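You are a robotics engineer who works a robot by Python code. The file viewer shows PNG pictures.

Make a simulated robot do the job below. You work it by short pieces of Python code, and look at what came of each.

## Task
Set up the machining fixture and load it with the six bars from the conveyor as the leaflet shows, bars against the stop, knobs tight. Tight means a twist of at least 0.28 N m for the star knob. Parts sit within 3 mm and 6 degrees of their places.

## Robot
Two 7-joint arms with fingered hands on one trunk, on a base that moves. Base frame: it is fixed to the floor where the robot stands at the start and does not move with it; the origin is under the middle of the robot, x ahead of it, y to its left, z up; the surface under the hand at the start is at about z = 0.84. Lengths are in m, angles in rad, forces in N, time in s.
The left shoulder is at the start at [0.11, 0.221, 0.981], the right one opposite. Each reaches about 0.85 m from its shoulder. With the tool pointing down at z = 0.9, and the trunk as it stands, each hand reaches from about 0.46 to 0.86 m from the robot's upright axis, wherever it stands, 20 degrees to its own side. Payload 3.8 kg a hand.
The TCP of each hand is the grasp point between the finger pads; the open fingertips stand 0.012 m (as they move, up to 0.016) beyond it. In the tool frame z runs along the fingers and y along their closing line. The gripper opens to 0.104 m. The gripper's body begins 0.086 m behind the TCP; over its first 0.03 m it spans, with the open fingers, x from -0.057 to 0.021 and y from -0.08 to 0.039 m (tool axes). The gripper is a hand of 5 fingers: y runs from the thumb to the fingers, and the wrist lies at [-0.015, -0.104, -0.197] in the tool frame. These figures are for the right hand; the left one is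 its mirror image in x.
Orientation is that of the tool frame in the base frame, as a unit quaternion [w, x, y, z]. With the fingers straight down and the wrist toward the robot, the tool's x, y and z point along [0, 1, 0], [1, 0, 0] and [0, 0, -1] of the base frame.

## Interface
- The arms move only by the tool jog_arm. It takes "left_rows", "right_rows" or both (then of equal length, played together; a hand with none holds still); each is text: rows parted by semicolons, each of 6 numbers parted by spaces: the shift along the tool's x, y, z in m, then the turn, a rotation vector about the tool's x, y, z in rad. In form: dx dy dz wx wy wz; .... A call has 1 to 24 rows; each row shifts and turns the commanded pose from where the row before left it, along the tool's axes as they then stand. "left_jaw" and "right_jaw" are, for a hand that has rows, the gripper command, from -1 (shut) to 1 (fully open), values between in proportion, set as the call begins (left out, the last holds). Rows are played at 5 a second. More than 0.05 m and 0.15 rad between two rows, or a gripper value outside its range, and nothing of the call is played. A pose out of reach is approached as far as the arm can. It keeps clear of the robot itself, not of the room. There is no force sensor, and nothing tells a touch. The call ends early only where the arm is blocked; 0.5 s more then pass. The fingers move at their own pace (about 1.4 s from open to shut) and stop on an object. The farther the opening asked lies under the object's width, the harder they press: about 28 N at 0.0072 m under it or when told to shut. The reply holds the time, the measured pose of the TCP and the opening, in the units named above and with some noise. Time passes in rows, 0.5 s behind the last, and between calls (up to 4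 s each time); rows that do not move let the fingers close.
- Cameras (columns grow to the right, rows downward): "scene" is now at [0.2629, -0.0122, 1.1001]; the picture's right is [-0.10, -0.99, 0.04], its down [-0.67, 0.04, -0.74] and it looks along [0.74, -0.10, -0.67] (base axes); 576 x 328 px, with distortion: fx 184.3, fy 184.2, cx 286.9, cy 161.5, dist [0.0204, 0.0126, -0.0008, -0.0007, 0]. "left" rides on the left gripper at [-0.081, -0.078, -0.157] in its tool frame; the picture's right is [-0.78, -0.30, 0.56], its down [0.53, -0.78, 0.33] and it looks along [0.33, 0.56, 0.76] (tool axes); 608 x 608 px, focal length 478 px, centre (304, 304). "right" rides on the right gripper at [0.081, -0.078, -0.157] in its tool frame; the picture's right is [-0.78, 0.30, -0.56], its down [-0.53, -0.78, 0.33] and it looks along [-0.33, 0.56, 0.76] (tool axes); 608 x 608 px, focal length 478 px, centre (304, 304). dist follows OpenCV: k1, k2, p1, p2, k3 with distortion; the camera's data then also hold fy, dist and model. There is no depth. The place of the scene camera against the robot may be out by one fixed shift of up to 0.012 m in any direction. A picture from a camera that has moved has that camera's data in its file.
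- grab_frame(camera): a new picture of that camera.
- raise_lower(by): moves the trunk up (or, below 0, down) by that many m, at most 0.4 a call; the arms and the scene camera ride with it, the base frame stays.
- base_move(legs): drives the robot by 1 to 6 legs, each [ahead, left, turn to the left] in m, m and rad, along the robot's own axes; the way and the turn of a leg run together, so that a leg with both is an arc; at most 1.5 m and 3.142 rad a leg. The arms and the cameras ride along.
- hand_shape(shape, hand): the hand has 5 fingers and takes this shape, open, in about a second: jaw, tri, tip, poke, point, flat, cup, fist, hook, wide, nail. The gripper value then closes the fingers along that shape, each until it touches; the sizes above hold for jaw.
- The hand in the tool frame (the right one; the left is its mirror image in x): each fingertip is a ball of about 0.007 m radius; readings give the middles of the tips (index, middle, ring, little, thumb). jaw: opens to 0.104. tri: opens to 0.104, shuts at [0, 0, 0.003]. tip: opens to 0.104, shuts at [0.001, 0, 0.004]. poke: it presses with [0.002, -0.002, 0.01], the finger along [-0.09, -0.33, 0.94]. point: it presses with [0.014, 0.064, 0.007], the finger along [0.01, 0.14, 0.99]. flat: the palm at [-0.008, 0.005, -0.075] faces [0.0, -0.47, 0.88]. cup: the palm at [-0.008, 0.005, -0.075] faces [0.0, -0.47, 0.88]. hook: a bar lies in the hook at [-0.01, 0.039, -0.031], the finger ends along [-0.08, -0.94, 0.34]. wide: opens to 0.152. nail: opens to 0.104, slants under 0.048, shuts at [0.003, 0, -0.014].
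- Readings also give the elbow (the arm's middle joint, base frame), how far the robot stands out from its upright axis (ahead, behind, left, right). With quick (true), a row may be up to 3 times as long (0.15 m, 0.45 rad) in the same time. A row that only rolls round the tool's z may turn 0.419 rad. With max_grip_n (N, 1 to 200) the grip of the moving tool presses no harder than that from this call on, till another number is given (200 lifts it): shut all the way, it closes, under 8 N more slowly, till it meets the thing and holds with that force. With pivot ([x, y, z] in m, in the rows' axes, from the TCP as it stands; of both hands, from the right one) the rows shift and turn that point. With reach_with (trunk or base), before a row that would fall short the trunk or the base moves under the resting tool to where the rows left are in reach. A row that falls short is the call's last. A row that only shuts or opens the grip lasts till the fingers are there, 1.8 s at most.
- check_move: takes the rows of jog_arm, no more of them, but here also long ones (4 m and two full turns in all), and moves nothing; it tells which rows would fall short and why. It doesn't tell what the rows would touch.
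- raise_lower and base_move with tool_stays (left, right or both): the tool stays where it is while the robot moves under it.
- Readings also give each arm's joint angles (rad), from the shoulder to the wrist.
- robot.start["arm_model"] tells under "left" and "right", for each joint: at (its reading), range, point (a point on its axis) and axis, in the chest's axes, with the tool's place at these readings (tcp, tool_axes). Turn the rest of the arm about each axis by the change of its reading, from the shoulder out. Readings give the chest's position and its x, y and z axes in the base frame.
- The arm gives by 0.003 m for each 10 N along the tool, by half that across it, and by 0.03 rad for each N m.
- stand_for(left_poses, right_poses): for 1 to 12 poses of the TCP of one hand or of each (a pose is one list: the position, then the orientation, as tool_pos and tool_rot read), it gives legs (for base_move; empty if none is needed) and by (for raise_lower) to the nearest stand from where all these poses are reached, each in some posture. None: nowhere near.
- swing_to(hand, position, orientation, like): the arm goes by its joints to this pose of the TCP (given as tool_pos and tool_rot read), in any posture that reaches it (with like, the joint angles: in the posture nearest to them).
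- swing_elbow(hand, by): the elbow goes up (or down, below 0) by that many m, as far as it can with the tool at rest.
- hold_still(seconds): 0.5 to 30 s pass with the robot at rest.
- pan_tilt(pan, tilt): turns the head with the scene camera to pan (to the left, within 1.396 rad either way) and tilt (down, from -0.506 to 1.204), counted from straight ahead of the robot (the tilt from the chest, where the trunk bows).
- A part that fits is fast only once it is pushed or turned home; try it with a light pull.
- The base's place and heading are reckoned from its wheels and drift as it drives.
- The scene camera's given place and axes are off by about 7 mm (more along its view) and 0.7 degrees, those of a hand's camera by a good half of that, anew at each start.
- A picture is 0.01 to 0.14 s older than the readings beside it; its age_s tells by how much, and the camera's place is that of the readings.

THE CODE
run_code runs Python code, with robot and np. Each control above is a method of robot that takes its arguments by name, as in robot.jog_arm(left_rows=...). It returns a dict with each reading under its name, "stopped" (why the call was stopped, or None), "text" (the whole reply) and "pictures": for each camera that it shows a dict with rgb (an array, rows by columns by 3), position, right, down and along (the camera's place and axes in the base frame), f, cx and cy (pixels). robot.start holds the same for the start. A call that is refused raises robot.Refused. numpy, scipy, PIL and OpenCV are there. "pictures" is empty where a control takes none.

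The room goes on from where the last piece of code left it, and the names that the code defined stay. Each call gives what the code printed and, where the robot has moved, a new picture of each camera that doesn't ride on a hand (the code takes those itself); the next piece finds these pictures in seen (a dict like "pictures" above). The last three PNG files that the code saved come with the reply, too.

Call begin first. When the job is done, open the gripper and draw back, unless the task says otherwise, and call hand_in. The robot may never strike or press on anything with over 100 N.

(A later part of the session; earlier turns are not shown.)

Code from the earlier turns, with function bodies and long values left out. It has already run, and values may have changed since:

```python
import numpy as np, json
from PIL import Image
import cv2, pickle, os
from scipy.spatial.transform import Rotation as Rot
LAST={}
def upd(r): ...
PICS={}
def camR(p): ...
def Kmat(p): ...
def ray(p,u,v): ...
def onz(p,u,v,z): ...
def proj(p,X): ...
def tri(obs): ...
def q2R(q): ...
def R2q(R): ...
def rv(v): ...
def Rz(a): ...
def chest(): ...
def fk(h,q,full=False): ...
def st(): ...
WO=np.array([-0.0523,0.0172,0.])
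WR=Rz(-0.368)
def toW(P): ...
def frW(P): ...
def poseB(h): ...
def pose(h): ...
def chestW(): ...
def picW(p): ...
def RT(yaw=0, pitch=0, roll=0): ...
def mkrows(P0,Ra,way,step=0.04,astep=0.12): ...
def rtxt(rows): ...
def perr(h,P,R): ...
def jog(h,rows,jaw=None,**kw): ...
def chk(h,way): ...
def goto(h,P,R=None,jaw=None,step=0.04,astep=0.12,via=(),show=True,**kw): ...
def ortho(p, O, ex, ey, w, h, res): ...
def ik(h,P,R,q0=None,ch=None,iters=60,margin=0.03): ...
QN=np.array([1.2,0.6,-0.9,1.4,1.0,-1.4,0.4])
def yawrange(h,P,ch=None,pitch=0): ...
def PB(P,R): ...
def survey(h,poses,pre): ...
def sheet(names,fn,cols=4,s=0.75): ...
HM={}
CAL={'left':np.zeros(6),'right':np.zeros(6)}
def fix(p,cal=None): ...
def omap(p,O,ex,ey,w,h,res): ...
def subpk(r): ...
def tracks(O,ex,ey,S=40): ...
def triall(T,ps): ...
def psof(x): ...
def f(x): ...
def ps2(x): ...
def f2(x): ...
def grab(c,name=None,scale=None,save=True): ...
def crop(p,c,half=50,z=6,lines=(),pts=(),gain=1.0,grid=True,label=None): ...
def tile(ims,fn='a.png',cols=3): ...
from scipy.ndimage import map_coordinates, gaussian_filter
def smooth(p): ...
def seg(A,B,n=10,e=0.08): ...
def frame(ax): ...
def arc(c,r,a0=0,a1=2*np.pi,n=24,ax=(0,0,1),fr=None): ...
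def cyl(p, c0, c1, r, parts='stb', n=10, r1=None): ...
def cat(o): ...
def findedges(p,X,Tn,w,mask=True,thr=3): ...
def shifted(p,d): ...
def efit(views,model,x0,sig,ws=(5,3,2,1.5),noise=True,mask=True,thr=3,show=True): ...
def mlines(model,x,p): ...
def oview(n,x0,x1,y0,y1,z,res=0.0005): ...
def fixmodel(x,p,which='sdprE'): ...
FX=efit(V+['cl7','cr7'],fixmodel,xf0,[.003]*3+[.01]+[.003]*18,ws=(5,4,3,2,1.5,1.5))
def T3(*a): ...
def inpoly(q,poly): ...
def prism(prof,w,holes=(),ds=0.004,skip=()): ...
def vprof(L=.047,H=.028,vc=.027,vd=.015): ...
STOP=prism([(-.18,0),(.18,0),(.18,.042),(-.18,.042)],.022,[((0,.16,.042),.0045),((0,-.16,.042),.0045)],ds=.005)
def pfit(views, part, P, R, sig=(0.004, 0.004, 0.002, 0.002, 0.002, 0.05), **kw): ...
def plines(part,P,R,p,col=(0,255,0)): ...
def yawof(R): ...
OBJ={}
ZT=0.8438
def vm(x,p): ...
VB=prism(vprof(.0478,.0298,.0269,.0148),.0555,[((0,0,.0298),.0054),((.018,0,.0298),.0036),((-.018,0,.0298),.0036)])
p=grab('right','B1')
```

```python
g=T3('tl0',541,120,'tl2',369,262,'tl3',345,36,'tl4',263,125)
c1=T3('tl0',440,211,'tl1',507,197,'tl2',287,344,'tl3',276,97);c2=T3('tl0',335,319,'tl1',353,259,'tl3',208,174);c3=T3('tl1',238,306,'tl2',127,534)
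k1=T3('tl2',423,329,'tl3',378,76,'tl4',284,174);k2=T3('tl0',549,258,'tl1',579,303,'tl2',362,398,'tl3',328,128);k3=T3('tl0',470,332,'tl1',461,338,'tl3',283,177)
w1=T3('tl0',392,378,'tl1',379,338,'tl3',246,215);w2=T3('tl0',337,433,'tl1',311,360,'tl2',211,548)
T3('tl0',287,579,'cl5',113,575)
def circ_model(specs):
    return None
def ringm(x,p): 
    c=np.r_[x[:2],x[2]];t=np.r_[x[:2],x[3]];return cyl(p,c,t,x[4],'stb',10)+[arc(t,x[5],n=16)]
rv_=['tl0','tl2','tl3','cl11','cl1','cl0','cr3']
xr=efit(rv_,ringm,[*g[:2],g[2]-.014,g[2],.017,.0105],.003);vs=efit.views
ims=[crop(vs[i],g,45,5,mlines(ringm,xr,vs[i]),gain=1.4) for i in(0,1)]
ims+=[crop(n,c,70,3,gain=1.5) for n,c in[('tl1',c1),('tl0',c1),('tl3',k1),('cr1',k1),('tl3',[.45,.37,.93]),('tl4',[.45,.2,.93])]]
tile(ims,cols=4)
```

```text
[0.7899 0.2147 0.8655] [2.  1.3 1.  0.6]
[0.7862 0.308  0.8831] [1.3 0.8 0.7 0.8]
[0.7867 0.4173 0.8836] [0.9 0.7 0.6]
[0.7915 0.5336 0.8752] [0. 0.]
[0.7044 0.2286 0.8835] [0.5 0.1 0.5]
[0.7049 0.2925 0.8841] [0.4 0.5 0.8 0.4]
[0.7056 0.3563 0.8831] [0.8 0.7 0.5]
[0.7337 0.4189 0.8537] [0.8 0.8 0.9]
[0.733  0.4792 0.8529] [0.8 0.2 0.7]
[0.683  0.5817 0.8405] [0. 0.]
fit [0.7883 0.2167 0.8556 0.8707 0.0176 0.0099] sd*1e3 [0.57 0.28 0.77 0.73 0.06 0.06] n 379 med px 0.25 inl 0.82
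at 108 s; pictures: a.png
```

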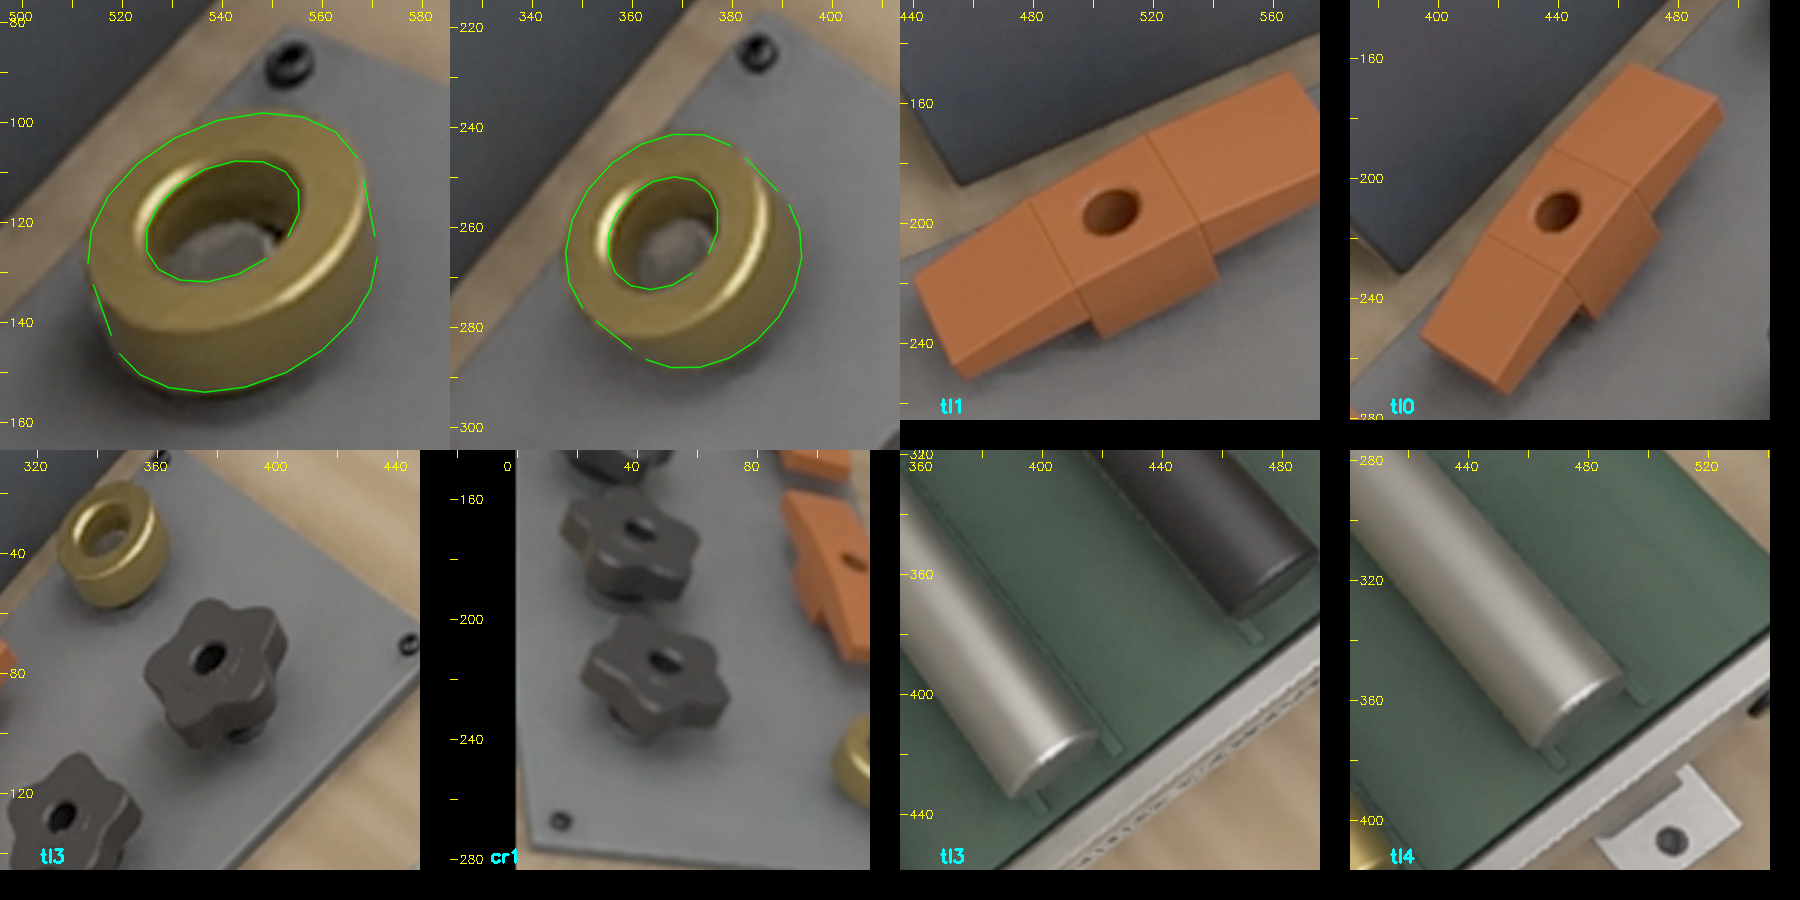

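```python
OBJ['ring']=(np.array([.7883,.2167,.8556]),np.eye(3))
def chestat(bx,by,th,h):
    x=np.interp(h,[0,.2],[.074,-.0045]);z=np.interp(h,[0,.2],[.9943,1.2124]);pt=np.interp(h,[0,.2],[.3605,.08])
    return np.array([bx,by,0])+Rz(th)@[x,0,z],Rz(th)@rv([0,pt,0])
def reach(h,P,R,ch):
    best=None
    for q0 in(QN,[1.5,.5,-1.1,.8,1.7,-1.1,-.7],[1.6,.3,-1.2,1.2,.5,-1.3,1.2]):
        q,e=ik(h,P,R,np.array(q0),ch)
        if e<1e-3: return q
    return None
tg={'stop':([.8425,-.296,.872],RT(np.pi/2)),'stopL':([.8425,-.296,.872],RT(np.pi/2,0,-.35)),'stopP':([.571,-.12,.89],RT(0)),
 'v3len':([.965,-.179,.865],RT(np.pi/2-.37,0,-.5)),'v3w':([.965,-.179,.865],RT(-.37,0,.4)),'v1len':([.788,-.003,.865],RT(np.pi/2-.3,0,-.5)),'ringR':([.788,.217,.866],RT(np.pi/2,0,-.5))}
print(RT(np.pi/2,0,-.5)@[0,0,-1],RT(0,0,.4)@[0,0,-1])
for bx,by,th,h in[(.17,.02,0,.2),(.17,.02,0,.1),(.17,.02,0,0),(.2,.02,0,.1),(.17,.03,.3,.1),(.17,.03,.3,0),(.19,.05,.5,.1),(.19,.05,.5,.2)]:
    ch=chestat(bx,by,th,h);print((bx,by,th,h),{k:(None if (q:=reach('right',P,R,ch)) is None else round(float(q[3]),2)) for k,(P,R) in tg.items()})
```

```text
[-0.4794  0.      0.8776] [ 0.     -0.3894  0.9211]
(0.17, 0.02, 0, 0.2) {'stop': None, 'stopL': None, 'stopP': 2.35, 'v3len': None, 'v3w': None, 'v1len': 1.38, 'ringR': 0.54}
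(0.17, 0.02, 0, 0.1) {'stop': None, 'stopL': 0.92, 'stopP': None, 'v3len': 0.57, 'v3w': 0.8, 'v1len': 1.7, 'ringR': 1.09}
(0.17, 0.02, 0, 0) {'stop': 0.48, 'stopL': 1.16, 'stopP': None, 'v3len': 0.98, 'v3w': 1.12, 'v1len': 1.85, 'ringR': 1.28}
(0.2, 0.02, 0, 0.1) {'stop': 0.45, 'stopL': 1.14, 'stopP': None, 'v3len': 0.92, 'v3w': 1.06, 'v1len': 1.83, 'ringR': 1.26}
(0.17, 0.03, 0.3, 0.1) {'stop': 0.7, 'stopL': 1.23, 'stopP': None, 'v3len': 1.14, 'v3w': 1.26, 'v1len': 2.0, 'ringR': 1.54}
(0.17, 0.03, 0.3, 0) {'stop': 0.93, 'stopL': 1.36, 'stopP': None, 'v3len': 1.34, 'v3w': 1.45, 'v1len': 2.14, 'ringR': 1.7}
(0.19, 0.05, 0.5, 0.1) {'stop': 0.97, 'stopL': 1.36, 'stopP': None, 'v3len': 1.4, 'v3w': 1.52, 'v1len': 2.24, 'ringR': 1.88}
(0.19, 0.05, 0.5, 0.2) {'stop': 0.55, 'stopL': 1.12, 'stopP': None, 'v3len': 1.08, 'v3w': 1.21, 'v1len': 1.97, 'ringR': 1.59}
at 108 s; pictures: none, as the robot has not moved
```

```python
def handsph(h,g=0.104,shape='jaw'):
    S=[]
    def ln(a,b,r0,r1,n=4):
        for t in np.linspace(0,1,n):S.append(np.r_[np.array(a)*(1-t)+np.array(b)*t,r0*(1-t)+r1*t])
    for x,z in[(.006,.003),(-.011,.004),(-.028,0),(-.043,-.016)]:
        mid=(x+.002,.033+.29*g,-.04+min(z,0)/2);ln((x,g/2+.007,z),mid,.0075,.011,5);ln(mid,(x+.003,.028,-.088),.011,.012)
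    ln((0,-g/2-.008,.002),(0,-.028-.27*g,-.05),.008,.014,5);ln((0,-.028-.27*g,-.05),(0,-.055,-.10),.014,.022)
    ln((-.017,-.005,-.11),(-.015,-.104,-.197),.04,.045,5)
    S.append([.085,-.085,-.166,.036]);S=np.array(S)
    if h=='left':S[:,0]*=-1
    return S
def sdbox(X,lo,hi):
    c=(np.array(lo)+hi)/2;e=(np.array(hi)-lo)/2;q=np.abs(X-c)-e
    return np.linalg.norm(np.maximum(q,0),axis=1)+np.minimum(q.max(1),0)
LFa=np.array([.838,0,.944]);LFu=np.array([.5086,0,.861]);LFn=np.array([-.861,0,.5086])
ENV={'table':([.378,-2,.80],[1.04,.6,.8438]),'stand':([.834,-.086,.84],[1.03,.342,.945]),'back':([1.045,-2,0],[2,2,3]),'lwall':([-2,.615,0],[2,2,3]),'conv':([.41,.135,.84],[.585,.59,.908]),'plate':([.41,-.345,.84],[.609,.095,.8636])}
for k in range(3):ENV['stud%d'%(k+1)]=([.4905,-.12*k-.0045,.86],[.4995,-.12*k+.0045,.9385])
def clear(S,skip=()):
    X=S[:,:3];d={k:(sdbox(X,*b)-S[:,3]).min() for k,b in ENV.items() if k not in skip}
    Y=np.c_[(X-LFa)@LFn,X[:,1],(X-LFa)@LFu];d['leaf']=(sdbox(Y,[-.008,-.086,0],[0,.342,.31])-S[:,3]).min()
    return d
def hclear(h,P,R,g=.104,n=3,skip=()):
    S=handsph(h,g);S[:,:3]=S[:,:3]@R.T+P;d=clear(S,skip);return [(k,int(round(d[k]*1000))) for k in sorted(d,key=d.get)[:n]]
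def armsph(h,q=None,ch=None):
    c,Rc=ch or chestW();_,_,ax,pt=fk(h,LAST[h+'_joint angles'] if q is None else q,True);pt=pt@Rc.T+c
    S=[np.r_[pt[3],.075]]+[np.r_[pt[3]*(1-t)+pt[5]*t,.045] for t in np.linspace(.2,1,6)]+[np.r_[pt[3]*(1-t)+pt[1]*t,.055] for t in(.3,.6)]
    return np.array(S)
def aclear(h,q=None,ch=None,n=2):
    d=clear(armsph(h,q,ch));return [(k,int(round(d[k]*1000))) for k in sorted(d,key=d.get)[:n]]
def baseW():
    x,y,t=LAST['robot x, y, heading'];return np.r_[toW([x,y,0])[:2],t-yawof(WR)]
def st():
    for h in['left','right']:
        P,R=pose(h);print(h,P,'z',R[:,2],'gap',LAST[h+'_finger_gap'],'q',LAST[h+'_joint angles'],'elb',toW(LAST[h+'_elbow']),aclear(h),hclear(h,P,R,LAST[h+'_finger_gap'],2))
    c,Rc=chestW();print('base',baseW(),'chest',c,'pitch %.3f'%-Rc[2,0],'trunk',LAST['trunk travel left (down, up)'],'out',LAST['stands out'],'t',LAST['clock'])
def drive(x,y,th,turn_first=False,**kw):
    b=baseW();d=Rz(th if turn_first else b[2]).T@[x-b[0],y-b[1],0];legs=[[float(d[0]),float(d[1]),0.]] if np.hypot(*d[:2])>.004 else []
    if abs(th-b[2])>.015: legs=[[0.,0.,float(th-b[2])]]+legs if turn_first else legs+[[0.,0.,float(th-b[2])]]
    if legs: upd(robot.base_move(legs=legs,**kw))
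for k,(P,R) in tg.items(): print(k,hclear('right',np.array(P),R,.06 if k[:4] in('stop','ring') else .075 if k=='v3w' else .104))
goto('left',np.array([.45,.2,1.18]),RT(0,.6))
upd(robot.swing_elbow(hand='left',by=-0.2));st()
```

```text
stop [('table', 17), ('back', 142), ('stand', 149)]
stopL [('table', 16), ('plate', 134), ('stand', 149)]
stopP [('stud2', 13), ('plate', 15), ('table', 35)]
v3len [('table', 8), ('stand', 14), ('back', 23)]
v3w [('table', 3), ('leaf', 14), ('back', 21)]
v1len [('stand', -8), ('table', 8), ('leaf', 15)]
ringR [('stand', 8), ('table', 9), ('leaf', 29)]
left at [0.4495 0.2094 1.1587] err mm,deg [ -0.45   9.45 -21.3 ] [ 0.94  9.08 -2.01] gap 0.1038 q [1.403, 1.405, -0.993, 2.513, 0.855, -1.281, 1.117]
left [0.4503 0.211  1.1597] z [ 0.4276 -0.0066 -0.904 ] gap 0.1038 q [0.606, 0.56, -0.065, 2.51, 0.466, -1.808, 0.476] elb [0.1868 0.3768 1.0079] [('lwall', 165), ('conv', 171)] [('conv', 217), ('table', 280)]
right [ 0.5004 -0.3506  1.1195] z [-0.0027 -0.0009 -1.    ] gap 0.1038 q [1.569, 1.396, -1.171, 1.838, 1.55, -1.244, 0.145] elb [ 0.1136 -0.501   1.2142] [('stud3', 372), ('table', 382)] [('stud3', 196), ('plate', 244)]
base [ 0.     0.    -0.007] chest [-0.0045  0.0005  1.2128] pitch 0.080 trunk [-0.284, 0.172] out [0.578, 0.381, 0.446, 0.57] t 112.2
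at 112 s; pictures: scene
```

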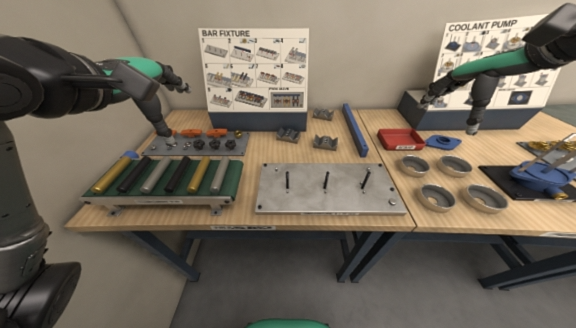

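```python
goto('left',np.array([.53,.16,1.34]),RT(0,0.1));st()
goto('right',np.array([.5,-.38,1.2]),RT(.6))
```

```text
left at [0.5303 0.1579 1.3392] err mm,deg [ 0.32 -2.15 -0.8 ] [0.23 0.   0.29] gap 0.1038 q [1.752, 0.459, -0.675, 1.52, 0.892, -2.021, 0.639]
left [0.5303 0.1579 1.3392] z [ 0.0998  0.0044 -0.995 ] gap 0.1038 q [1.752, 0.459, -0.675, 1.52, 0.892, -2.021, 0.639] elb [0.302  0.3348 1.259 ] [('lwall', 207), ('conv', 293)] [('lwall', 399), ('leaf', 409)]
right [ 0.5005 -0.3502  1.1196] z [-0.0027 -0.0009 -1.    ] gap 0.1038 q [1.552, 1.395, -1.15, 1.838, 1.548, -1.25, 0.145] elb [ 0.1111 -0.5045  1.2124] [('stud3', 373), ('table', 381)] [('stud3', 196), ('plate', 244)]
base [ 0.0001  0.0001 -0.007 ] chest [-0.0057  0.0001  1.2125] pitch 0.080 trunk [-0.284, 0.172] out [0.602, 0.381, 0.413, 0.57] t 114.3
right at [ 0.5    -0.3785  1.1998] err mm,deg [ 0.03  1.55 -0.2 ] [-0.11  0.03  0.19] gap 0.1038 q [1.663, 1.269, -1.028, 1.529, 1.758, -1.513, -0.298]
at 115 s; pictures: scene
```

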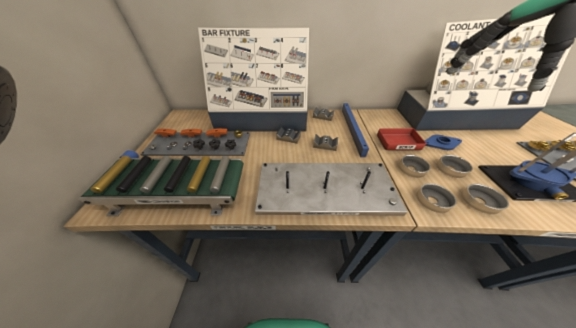

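```python
if toW(LAST['left_elbow'])[1]<0.40 and toW(LAST['left_elbow'])[2]>1.1:
    drive(.17,.03,.3,turn_first=True);st()
```

```text
left [0.6292 0.3477 1.3389] z [ 0.0939  0.0351 -0.995 ] gap 0.1038 q [1.749, 0.461, -0.674, 1.525, 0.892, -2.021, 0.641] elb [0.3568 0.446  1.2602] [('lwall', 96), ('conv', 279)] [('lwall', 199), ('leaf', 325)]
right [ 0.7658 -0.1735  1.2011] z [-0.0023 -0.0017 -1.    ] gap 0.1038 q [1.663, 1.269, -1.028, 1.529, 1.756, -1.513, -0.297] elb [ 0.4589 -0.3897  1.2272] [('stud3', 248), ('stud2', 282)] [('leaf', 147), ('back', 197)]
base [0.1731 0.0351 0.317 ] chest [0.1673 0.0322 1.2112] pitch 0.081 trunk [-0.283, 0.173] out [0.602, 0.362, 0.413, 0.555] t 118.8
at 119 s; pictures: scene
```

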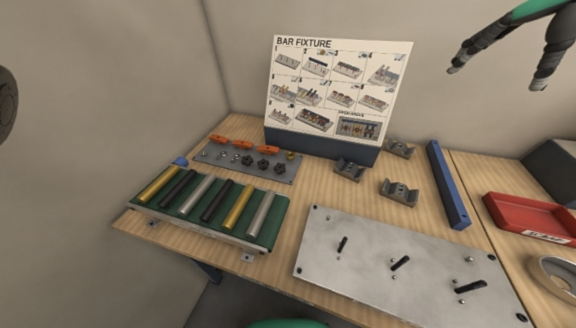

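```python
MT={};MR={}
for h in['left','right']:
    ps=[p for p in PICS.values() if p.get('cam')==h and 'C0' in p]
    MR[h]=Rot.from_matrix([p['tool'][1].T@p['Rc0'] for p in ps]).mean().as_matrix()
    tt=np.array([p['tool'][1].T@(p['C0']-p['tool'][0]) for p in ps]);print(h,len(ps),tt.mean(0),tt.std(0));print(MR[h])
    MT[h]=np.array([-.081 if h=='left' else .081,-.078,-.157])
def hpose(p):
    # hand pose from a picture's (possibly refined) camera pose
    c=CAL[p['cam']];Rc0=camR(p)@rv(c[3:6]).T;C0=p['position']-Rc0@c[:3];R=Rc0@MR[p['cam']].T
    return C0-R@MT[p['cam']],R
def hp(h): return hpose(grab(h,'_'+h,save=False))
def go(h,P,R=None,jaw=None,step=0.04,astep=0.12,via=(),show=True,fine=0,**kw):
    p,r0=hp(h);R=r0 if R is None else R;P=np.array(P,float)
    r=jog(h,mkrows(p,r0,list(via)+[(P,R)],step,astep),jaw,**kw)
    for i in range(fine):
        if r.get('stopped'):break
        p,r0=hp(h)
        if np.linalg.norm(p-P)<.0005 and Rot.from_matrix(r0@R.T).magnitude()<.003:break
        if np.linalg.norm(p-P)>.01:break
        r=jog(h,mkrows(p,r0,[(P,R)]))
    if show:
        p,r0=hp(h);print(h,'at',p,'err',np.round((p-P)*1e3,1),np.round(np.degrees(Rot.from_matrix(r0@R.T).as_rotvec()),2),'gap',LAST[h+'_finger_gap'],'q',LAST[h+'_joint angles'],aclear(h))
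    return r
upd(robot.raise_lower(by=-0.1));st()
go('right',[.78,-.296,1.03],RT(np.pi/2,0,-.17),jaw=0.1);p=grab('right','a1')
```

```text
left 21 [-0.0814 -0.0778 -0.158 ] [0.0009 0.0009 0.0009]
[[-0.7766  0.5339  0.3345]
 [-0.2949 -0.7773  0.5557]
 [ 0.5567  0.3329  0.7611]]
right 14 [ 0.0815 -0.0781 -0.1569] [0.0007 0.0013 0.0007]
[[-0.7757 -0.5353 -0.3344]
 [ 0.2962 -0.7766  0.5561]
 [-0.5573  0.3323  0.7609]]
left [0.6267 0.3472 1.2403] z [ 0.0947  0.0371 -0.9948] gap 0.1038 q [1.96, 0.569, -0.787, 1.618, 1.077, -2.012, 0.756] elb [0.3593 0.4712 1.1714] [('lwall', 67), ('conv', 193)] [('lwall', 200), ('leaf', 277)]
right [ 0.7631 -0.174   1.102 ] z [-0.004   0.0006 -1.    ] gap 0.1038 q [1.316, 1.194, -0.382, 1.635, 1.606, -1.717, -0.234] elb [ 0.4964 -0.3741  1.0767] [('stud3', 111), ('plate', 138)] [('leaf', 104), ('stand', 155)]
base [0.1729 0.0352 0.317 ] chest [0.1975 0.0415 1.1083] pitch 0.193 trunk [-0.183, 0.273] out [0.6, 0.363, 0.44, 0.557] t 120.7
right at [ 0.78   -0.2968  1.0277] err [-0.  -0.8 -2.3] [0.16 0.09 0.44] gap 0.0563 q [1.1, 1.278, -0.279, 1.267, 1.817, -1.831, -1.302] [('stud3', 118), ('plate', 134)]
at 122 s; pictures: scene, a1.png
```

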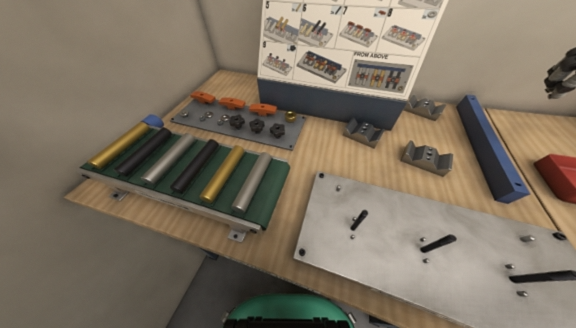

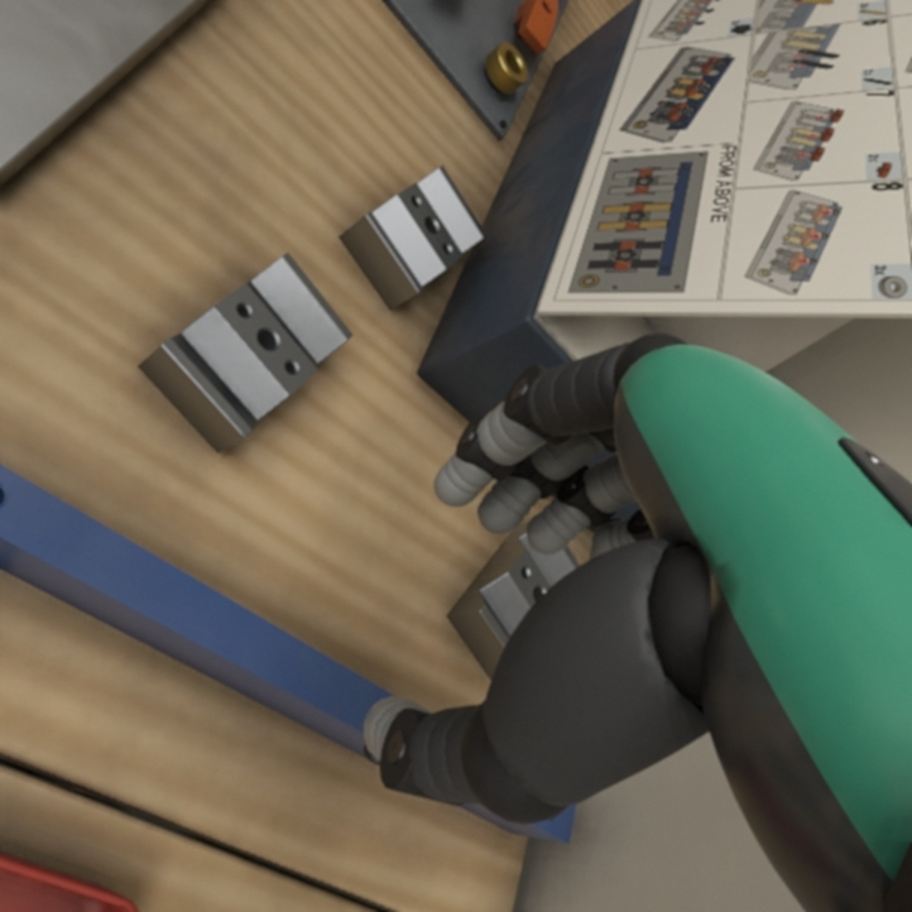

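```python
def RINGp(C):
    p={'position':C};return cyl(p,[0,0,0],[0,0,.0152],.0176,'stb',10)+[arc([0,0,.0152],.0099,n=16)]
PART={'v1':VB,'v2':VB,'v3':VB,'stop':STOP,'ring':RINGp}
def scene_edges(p,keys):
    o=[]
    for k in keys:
        if k.startswith('fix'): o+=fixmodel(FX,p,k[4:] or 'sdprE')
        else:
            P,R=OBJ[k];o+=[(X@R.T+P,Tn@R.T) for X,Tn in PART[k](R.T@(p['position']-P))]
    return cat(o)
def gscore(p,X,Tn,mask=True):
    if '_gx' not in p:
        G=gaussian_filter(p['rgb'].astype(np.float32),(1.2,1.2,0));p['_gy'],p['_gx']=np.gradient(G,axis=(0,1))
    uv=proj(p,X);t=proj(p,X+1e-4*Tn)-uv;t/=np.linalg.norm(t,axis=1)[:,None]+1e-12
    H,W=p['rgb'].shape[:2];ok=(uv[:,0]>1)&(uv[:,1]>1)&(uv[:,0]<W-2)&(uv[:,1]<H-2)&((X-p['position'])@p['along']>0.02);u=np.round(uv[ok]).astype(int);t=t[ok]
    g=np.linalg.norm(p['_gx'][u[:,1],u[:,0]]*-t[:,1:]+p['_gy'][u[:,1],u[:,0]]*t[:,:1],axis=1)
    if mask and p['cam'] in HM: g=g*(HM[p['cam']][u[:,1],u[:,0]]==0)
    return np.minimum(g,15).sum()
def coarse(views,E,rng=.012,stp=.001,yaws=(0,),c=None):
    best=(-1,)
    for a in yaws:
      Es=[((X-c)@Rz(a).T+c,Tn@Rz(a).T) if a else (X,Tn) for X,Tn in E]
      for dx in np.arange(-rng,rng+1e-6,stp):
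        for dy in np.arange(-rng,rng+1e-6,stp):
            s_=sum(gscore(v,X+[dx,dy,0],Tn) for v,(X,Tn) in zip(views,Es))
            if s_>best[0]:best=(s_,dx,dy,a)
    return best[1:]
def reloc(views,keys,rng=.012,apply=True):
    global WO,WR
    views=[PICS[v] if isinstance(v,str) else v for v in views];E=[]
    for v in views:
        X,Tn=scene_edges(v,keys);uv=proj(v,X);ok=(np.abs(uv-304).max(1)<330)&((X-v['position'])@v['along']>.05);E.append((X[ok],Tn[ok]))
    c=np.vstack([e[0] for e in E]).mean(0);dx,dy,a=coarse(views,E,rng,yaws=(-.015,0,.015),c=c);D={id(v['rgb']):e for v,e in zip(views,E)}
    def model(x,p):
        X,Tn=D[id(p['rgb'])];R=Rz(x[3]);return [((X-c)@R.T+c+x[:3],Tn@R.T)]
    x=efit(views,model,[dx,dy,0,a],[.005,.005,.0005,.02],ws=(5,3,2,1.5))
    if apply:
        # seen = R(true-c)+c+t
        R=Rz(x[3]);t=np.r_[x[:2],0];o=c+t-R@c;WO=WO+WR@o;WR=WR@R
        for v in views:
            for k in('position','C0'):v[k]=R.T@(v[k]-o)
            for k in('right','down','along','Rc0'):v[k]=R.T@v[k]
    return x
def overlay(p,keys,fn=None,z=2,extra=()):
    p=PICS[p] if isinstance(p,str) else p;L=list(extra)
    for k in keys: L+=mlines(lambda x,p:fixmodel(FX,p,k[4:] or 'sdprE'),None,p) if k.startswith('fix') else plines(PART[k],*OBJ[k],p)
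    im=crop(p,(304,304),304,z,L,grid=False,gain=1.2)
    if fn:Image.fromarray(im).save(fn)
    return im
reloc(['a1'],['v1','v2','stop','ring']);overlay('a1',['v1','v2','v3','stop','ring'],'a.png');st()
```

```text
fit [ 0.002   0.0047 -0.0001  0.0094] sd*1e3 [0.61 0.52 0.37 1.06] n 531 med px 0.24 inl 0.76
left [0.63   0.3439 1.2391] z [ 0.0951  0.0361 -0.9948] gap 0.1038 q [1.958, 0.569, -0.787, 1.62, 1.077, -2.012, 0.756] elb [0.3676 0.4732 1.1717] [('lwall', 68), ('conv', 192)] [('lwall', 204), ('leaf', 274)]
right [ 0.7774 -0.3007  1.0277] z [ 0.1694  0.0043 -0.9855] gap 0.0563 q [1.1, 1.278, -0.279, 1.267, 1.817, -1.831, -1.302] elb [ 0.4695 -0.3948  1.0673] [('stud3', 120), ('plate', 134)] [('table', 173), ('leaf', 180)]
base [0.1723 0.0362 0.3076] chest [0.1989 0.0424 1.1091] pitch 0.194 trunk [-0.183, 0.273] out [0.602, 0.363, 0.44, 0.648] t 122.3
at 122 s; pictures: a.png
```

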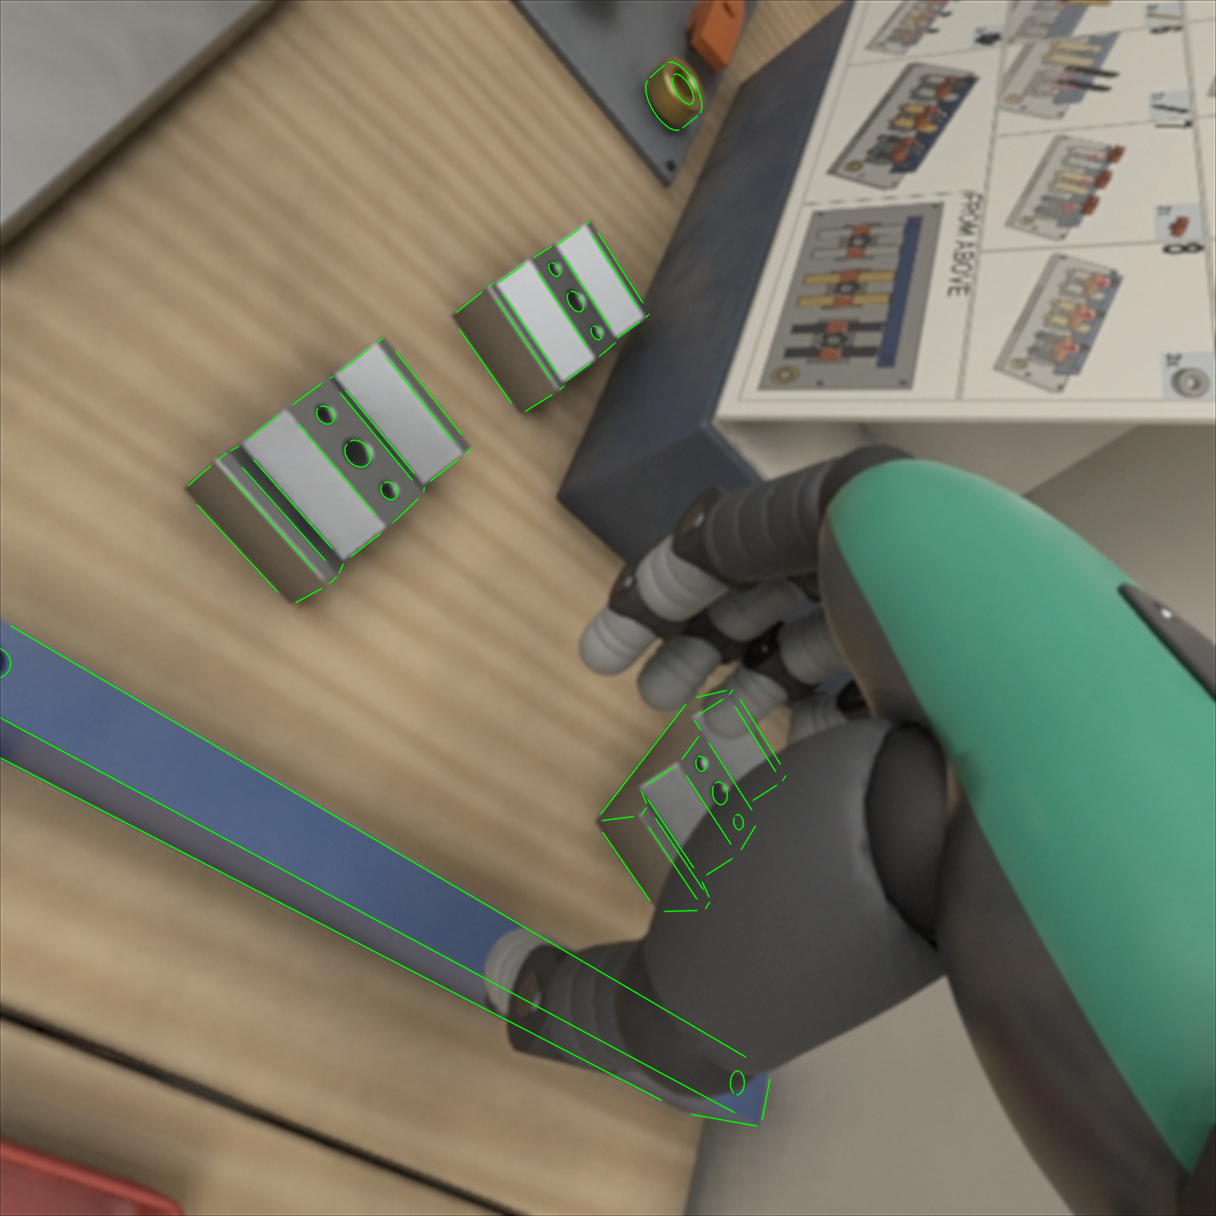

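```python
Rg=RT(np.pi/2,0,-.1)
go('right',[.8385,-.296,.93],Rg)
go('right',[.8385,-.296,.872],Rg,step=.02,fine=1);p=grab('right','a2',save=False)
overlay('a2',['v1','v2','v3','stop'],'a.png',z=1.5 and 2);st()
```

```text
right at [ 0.839  -0.2968  0.9302] err [ 0.5 -0.8  0.2] [-0.42  0.05 -0.39] gap 0.0564 q [1.25, 1.026, -0.431, 0.881, 1.571, -1.801, -1.517] [('stud3', 72), ('plate', 107)]
right at [ 0.8389 -0.2974  0.8724] err [ 0.4 -1.4  0.4] [ 0.28 -0.46  0.04] gap 0.0564 q [1.11, 1.016, -0.401, 0.871, 1.597, -1.707, -1.6] [('stud3', 57), ('plate', 85)]
left [0.6298 0.3442 1.239 ] z [ 0.0951  0.0361 -0.9948] gap 0.1038 q [1.958, 0.569, -0.787, 1.62, 1.077, -2.012, 0.756] elb [0.3676 0.4732 1.1717] [('lwall', 67), ('conv', 192)] [('lwall', 203), ('leaf', 274)]
right [ 0.8396 -0.2968  0.8725] z [ 0.1066  0.0051 -0.9943] gap 0.0564 q [1.11, 1.016, -0.401, 0.871, 1.597, -1.707, -1.6] elb [ 0.5122 -0.3444  1.0239] [('stud3', 57), ('plate', 85)] [('table', 18), ('stand', 151)]
base [0.1723 0.0362 0.3076] chest [0.1986 0.0426 1.1091] pitch 0.194 trunk [-0.183, 0.273] out [0.602, 0.363, 0.44, 0.675] t 125.2
at 125 s; pictures: scene, a.png
```

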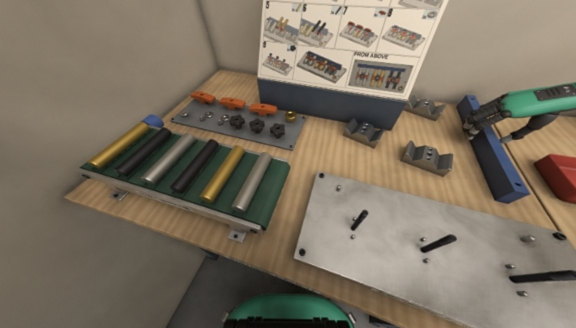

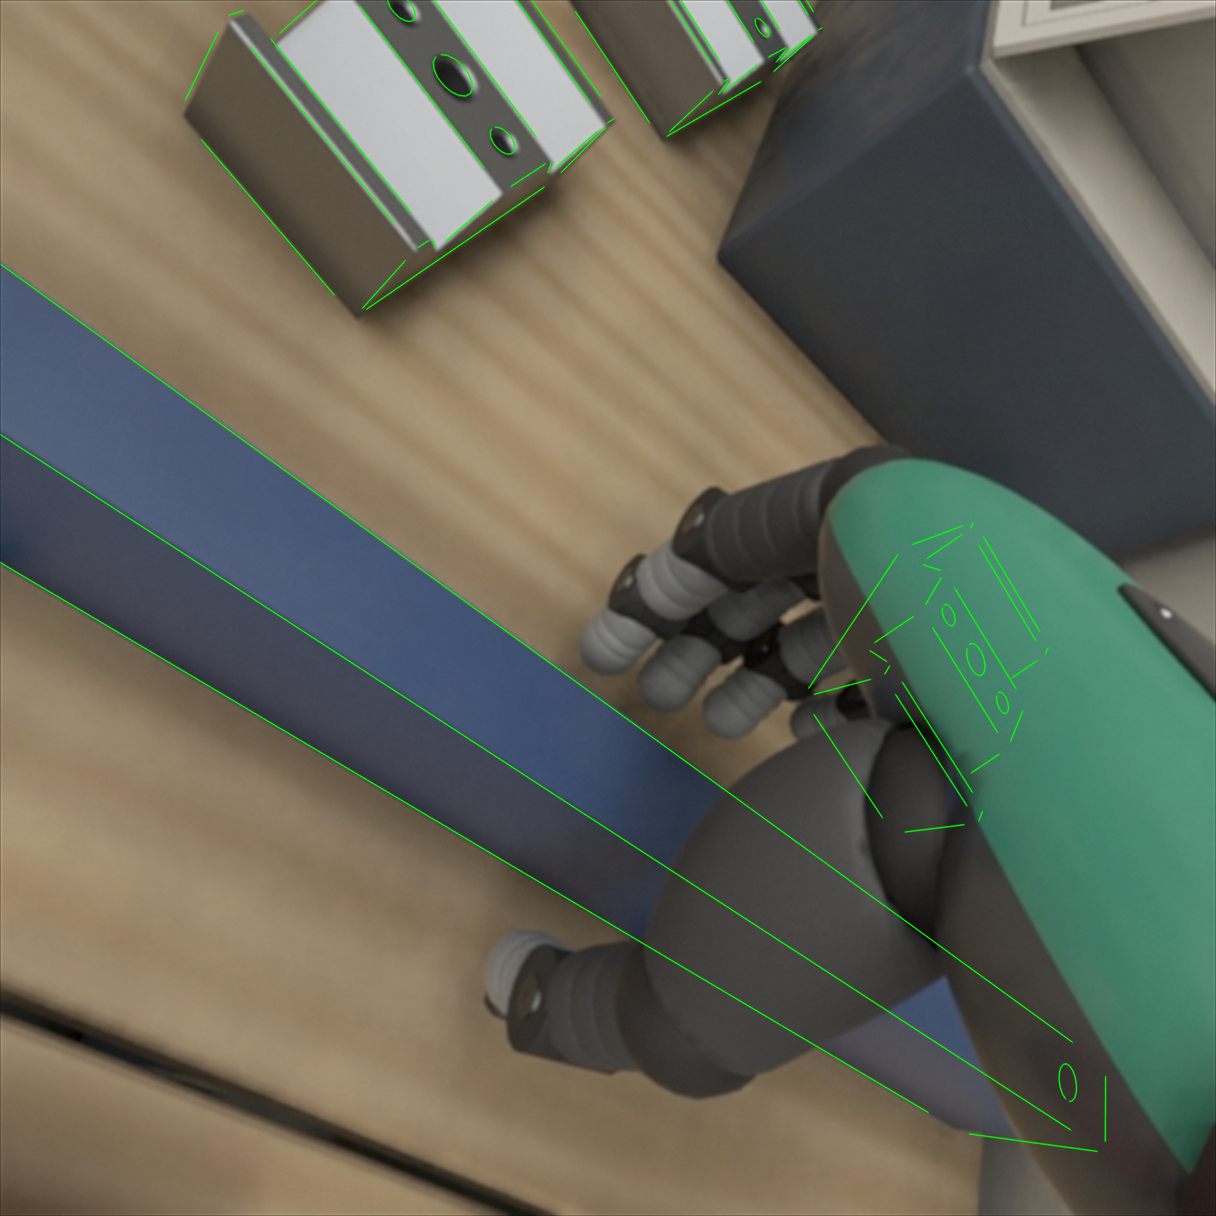

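```python
Z6=[np.zeros(6)]
def grip(h,v,**kw):
    jog(h,Z6,jaw=v,**kw);print('gap',LAST[h+'_finger_gap'],LAST[h+'_fingertips'])
def mv(h,d,w=(0,0,0),step=.02,astep=.1,**kw):
    # relative move in W axes, about the TCP
    p,R=hp(h);return jog(h,mkrows(p,R,[(p+np.array(d,float),rv(w)@R)],step,astep),**kw)
def gapv(g): return float(np.clip(g/.1037*2-1,-1,1))
def inhand(h,P,R,p=None):
    a,A=hpose(p) if p else hp(h);return A.T@(P-a),A.T@R
def held(h,G,p=None):
    a,A=hpose(p) if p else hp(h);return a+A@G[0],A@G[1]
grip('right',-1);p=grab('right','a3',save=False);G=inhand('right',*OBJ['stop']);print(G)
mv('right',[0,0,.03],step=.01);p=grab('right','a4',save=False);print(hpose(p),LAST['right_finger_gap'])
OBJ['stop']=held('right',G,p)
tile([overlay('a4',['v2','stop'],z=1),overlay(grab('scene',save=False),['stop'],z=1)])
s_=PICS['scene'];Image.fromarray(crop(s_,OBJ['stop'][0],90,5,plines(STOP,*OBJ['stop'],s_))).save('b.png')
```

```text
gap 0.0151 [[0.0051, 0.0156, 0.0042], [-0.0109, 0.0159, 0.0037], [-0.0276, 0.0173, -0.0006], [-0.0426, 0.0128, -0.0123], [0.0002, -0.0145, 0.0017]]
(array([-0.0002,  0.0011,  0.0291]), array([[-0.0046,  0.9942, -0.1078],
       [ 1.    ,  0.0048,  0.0014],
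       [ 0.0019, -0.1078, -0.9942]]))
(array([ 0.8393, -0.297 ,  0.9021]), array([[-0.9946, -0.0003,  0.1038],
       [ 0.0002,  1.    ,  0.0048],
       [-0.1038,  0.0048, -0.9946]])) 0.0139
at 129 s; pictures: scene, a.png, b.png
```

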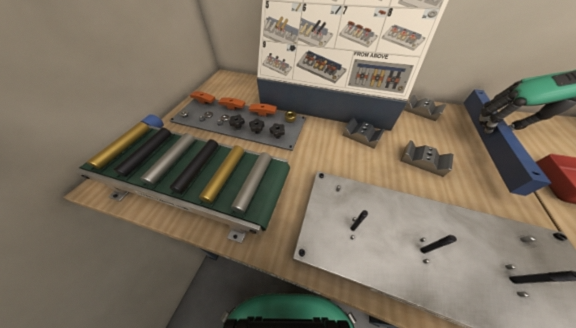

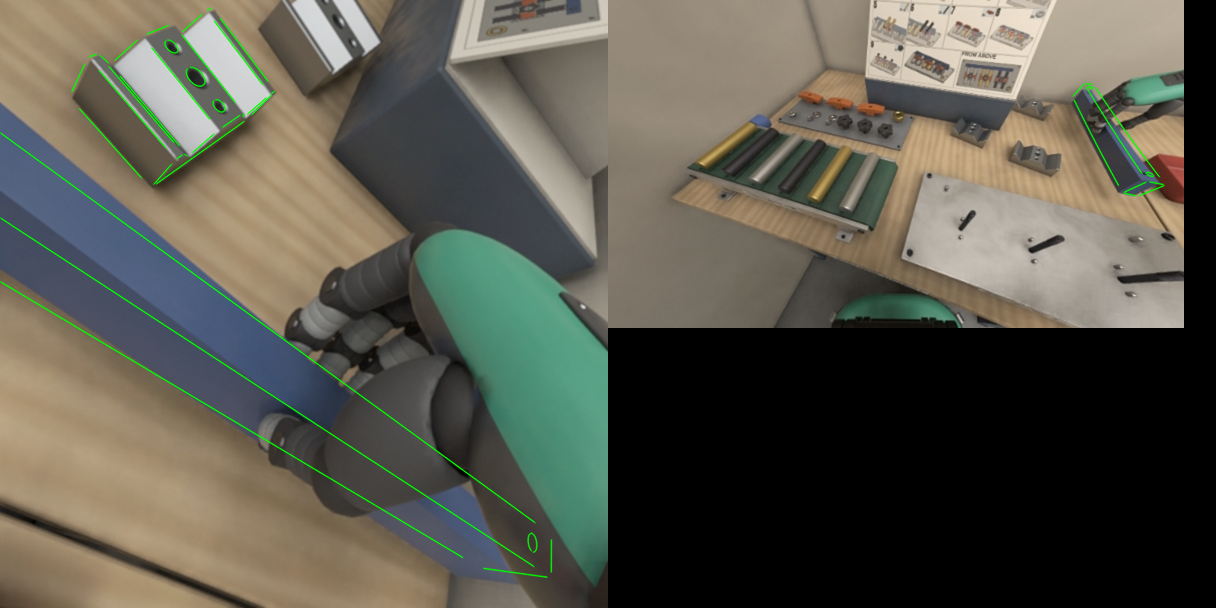

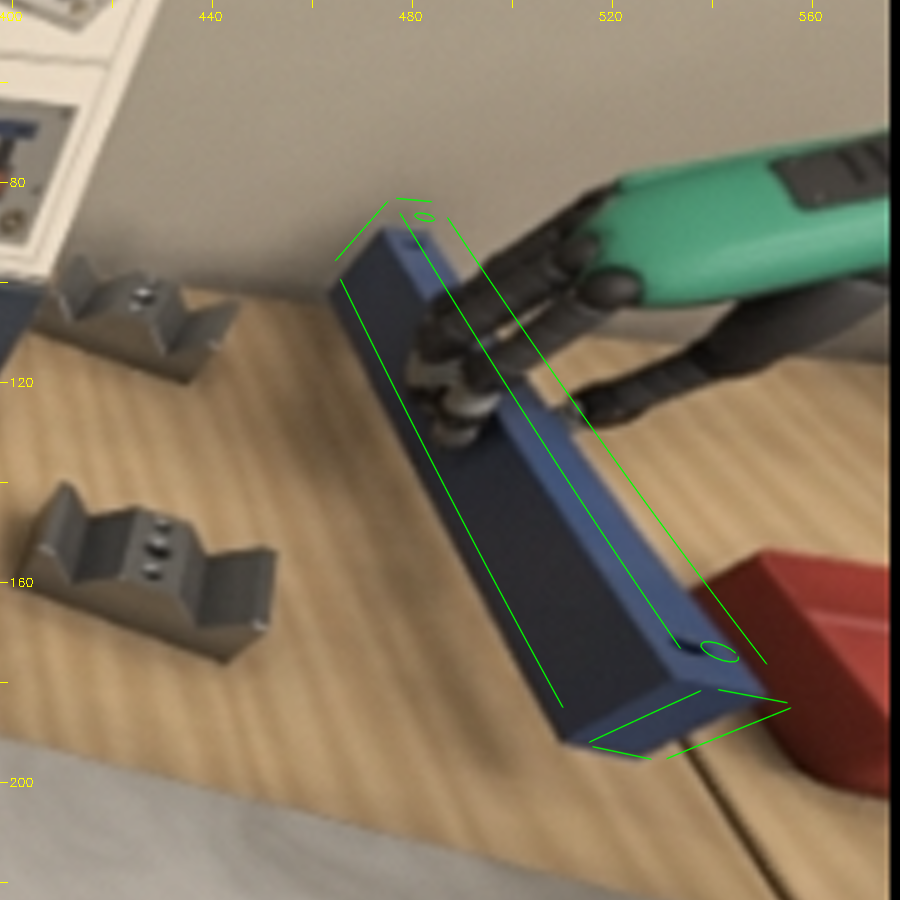

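```python
def handmask(p,dil=3):
    # generous mask of the own hand: open-hand polygon plus a band round the fingers
    return HM[p['cam']]
def coarse6(views,part,P,R,axes,n=3,mask=True):
    # coordinate search over given (dP,dw) directions
    E=[cat(part(R.T@(v['position']-P))) for v in views]
    import itertools
    best=(-1,)
    for cs in itertools.product(*[np.linspace(-1,1,a[1]) for a in axes]):
        d=sum(c*np.array(a[0],float) for c,a in zip(cs,axes));Rr=rv(d[3:])@R
        s_=sum(gscore(v,X@Rr.T+P+d[:3],Tn@Rr.T,mask) for v,(X,Tn) in zip(views,E))
        if s_>best[0]:best=(s_,P+d[:3],Rr)
    return best[1:]
def cmask(h,g):
    m=np.zeros((608,608),np.uint8)
    cv2.fillPoly(m,[np.array([[608,255],[483,195],[400,235],[330,258],[280,320],[300,365],[360,385],[320,410],[255,405],[250,450],[320,500],[365,525],[420,505],[493,475],[580,608],[608,608]])],255)
    return m if h=='right' else m[:,::-1].copy()
CM={h:cmask(h,0) for h in HM}
for i in range(2):
    p=grab('right','a5',save=False);P,R=held('right',G,p)
    P,R=coarse6([p],STOP,P,R,[([0,0,0,0,.1,0],21),([0,0,0,0,0,.03],7),([0,0,0,.1,0,0],5),([0,0,.003,0,0,0],3)])
    P,R=pfit([p],STOP,P,R,sig=(.001,.001,.002,.1,.1,.05),mask=CM['right'],noise=False)
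    print(P,Rot.from_matrix(R@Rz(-np.pi/2)).as_rotvec(),LAST['right_finger_gap'],LAST['right_fingertips'])
    if i==0:upd(robot.hold_still(seconds=3))
OBJ['stop']=(P,R);overlay(p,['stop'],'a.png')
```

```text
fit [ 0.842  -0.2975  0.8712 -0.0395 -0.0039  0.0048] sd*1e3 [0.94 0.13 0.38 2.27 2.55 1.24] n 48 med px 0.17 inl 0.94
[ 0.842  -0.2975  0.8712] [-0.0363  0.0693 -0.0313] 0.0139 [[0.0084, 0.0158, 0.0044], [-0.0109, 0.0159, 0.0037], [-0.0268, 0.0146, 0.0013], [-0.0432, 0.0118, -0.0124], [0.0013, -0.0153, 0.0028]]
fit [ 0.8421 -0.2981  0.8707 -0.0361  0.0126  0.0076] sd*1e3 [0.94 0.14 0.38 2.28 2.52 1.22] n 47 med px 0.15 inl 0.98
[ 0.8421 -0.2981  0.8707] [-0.0329  0.0669  0.0015] 0.0131 [[0.0092, 0.0148, 0.0039], [-0.0106, 0.0143, 0.0038], [-0.0268, 0.0146, 0.0013], [-0.0432, 0.0118, -0.0124], [0.0013, -0.0164, 0.003]]
at 132 s; pictures: scene, a.png
```

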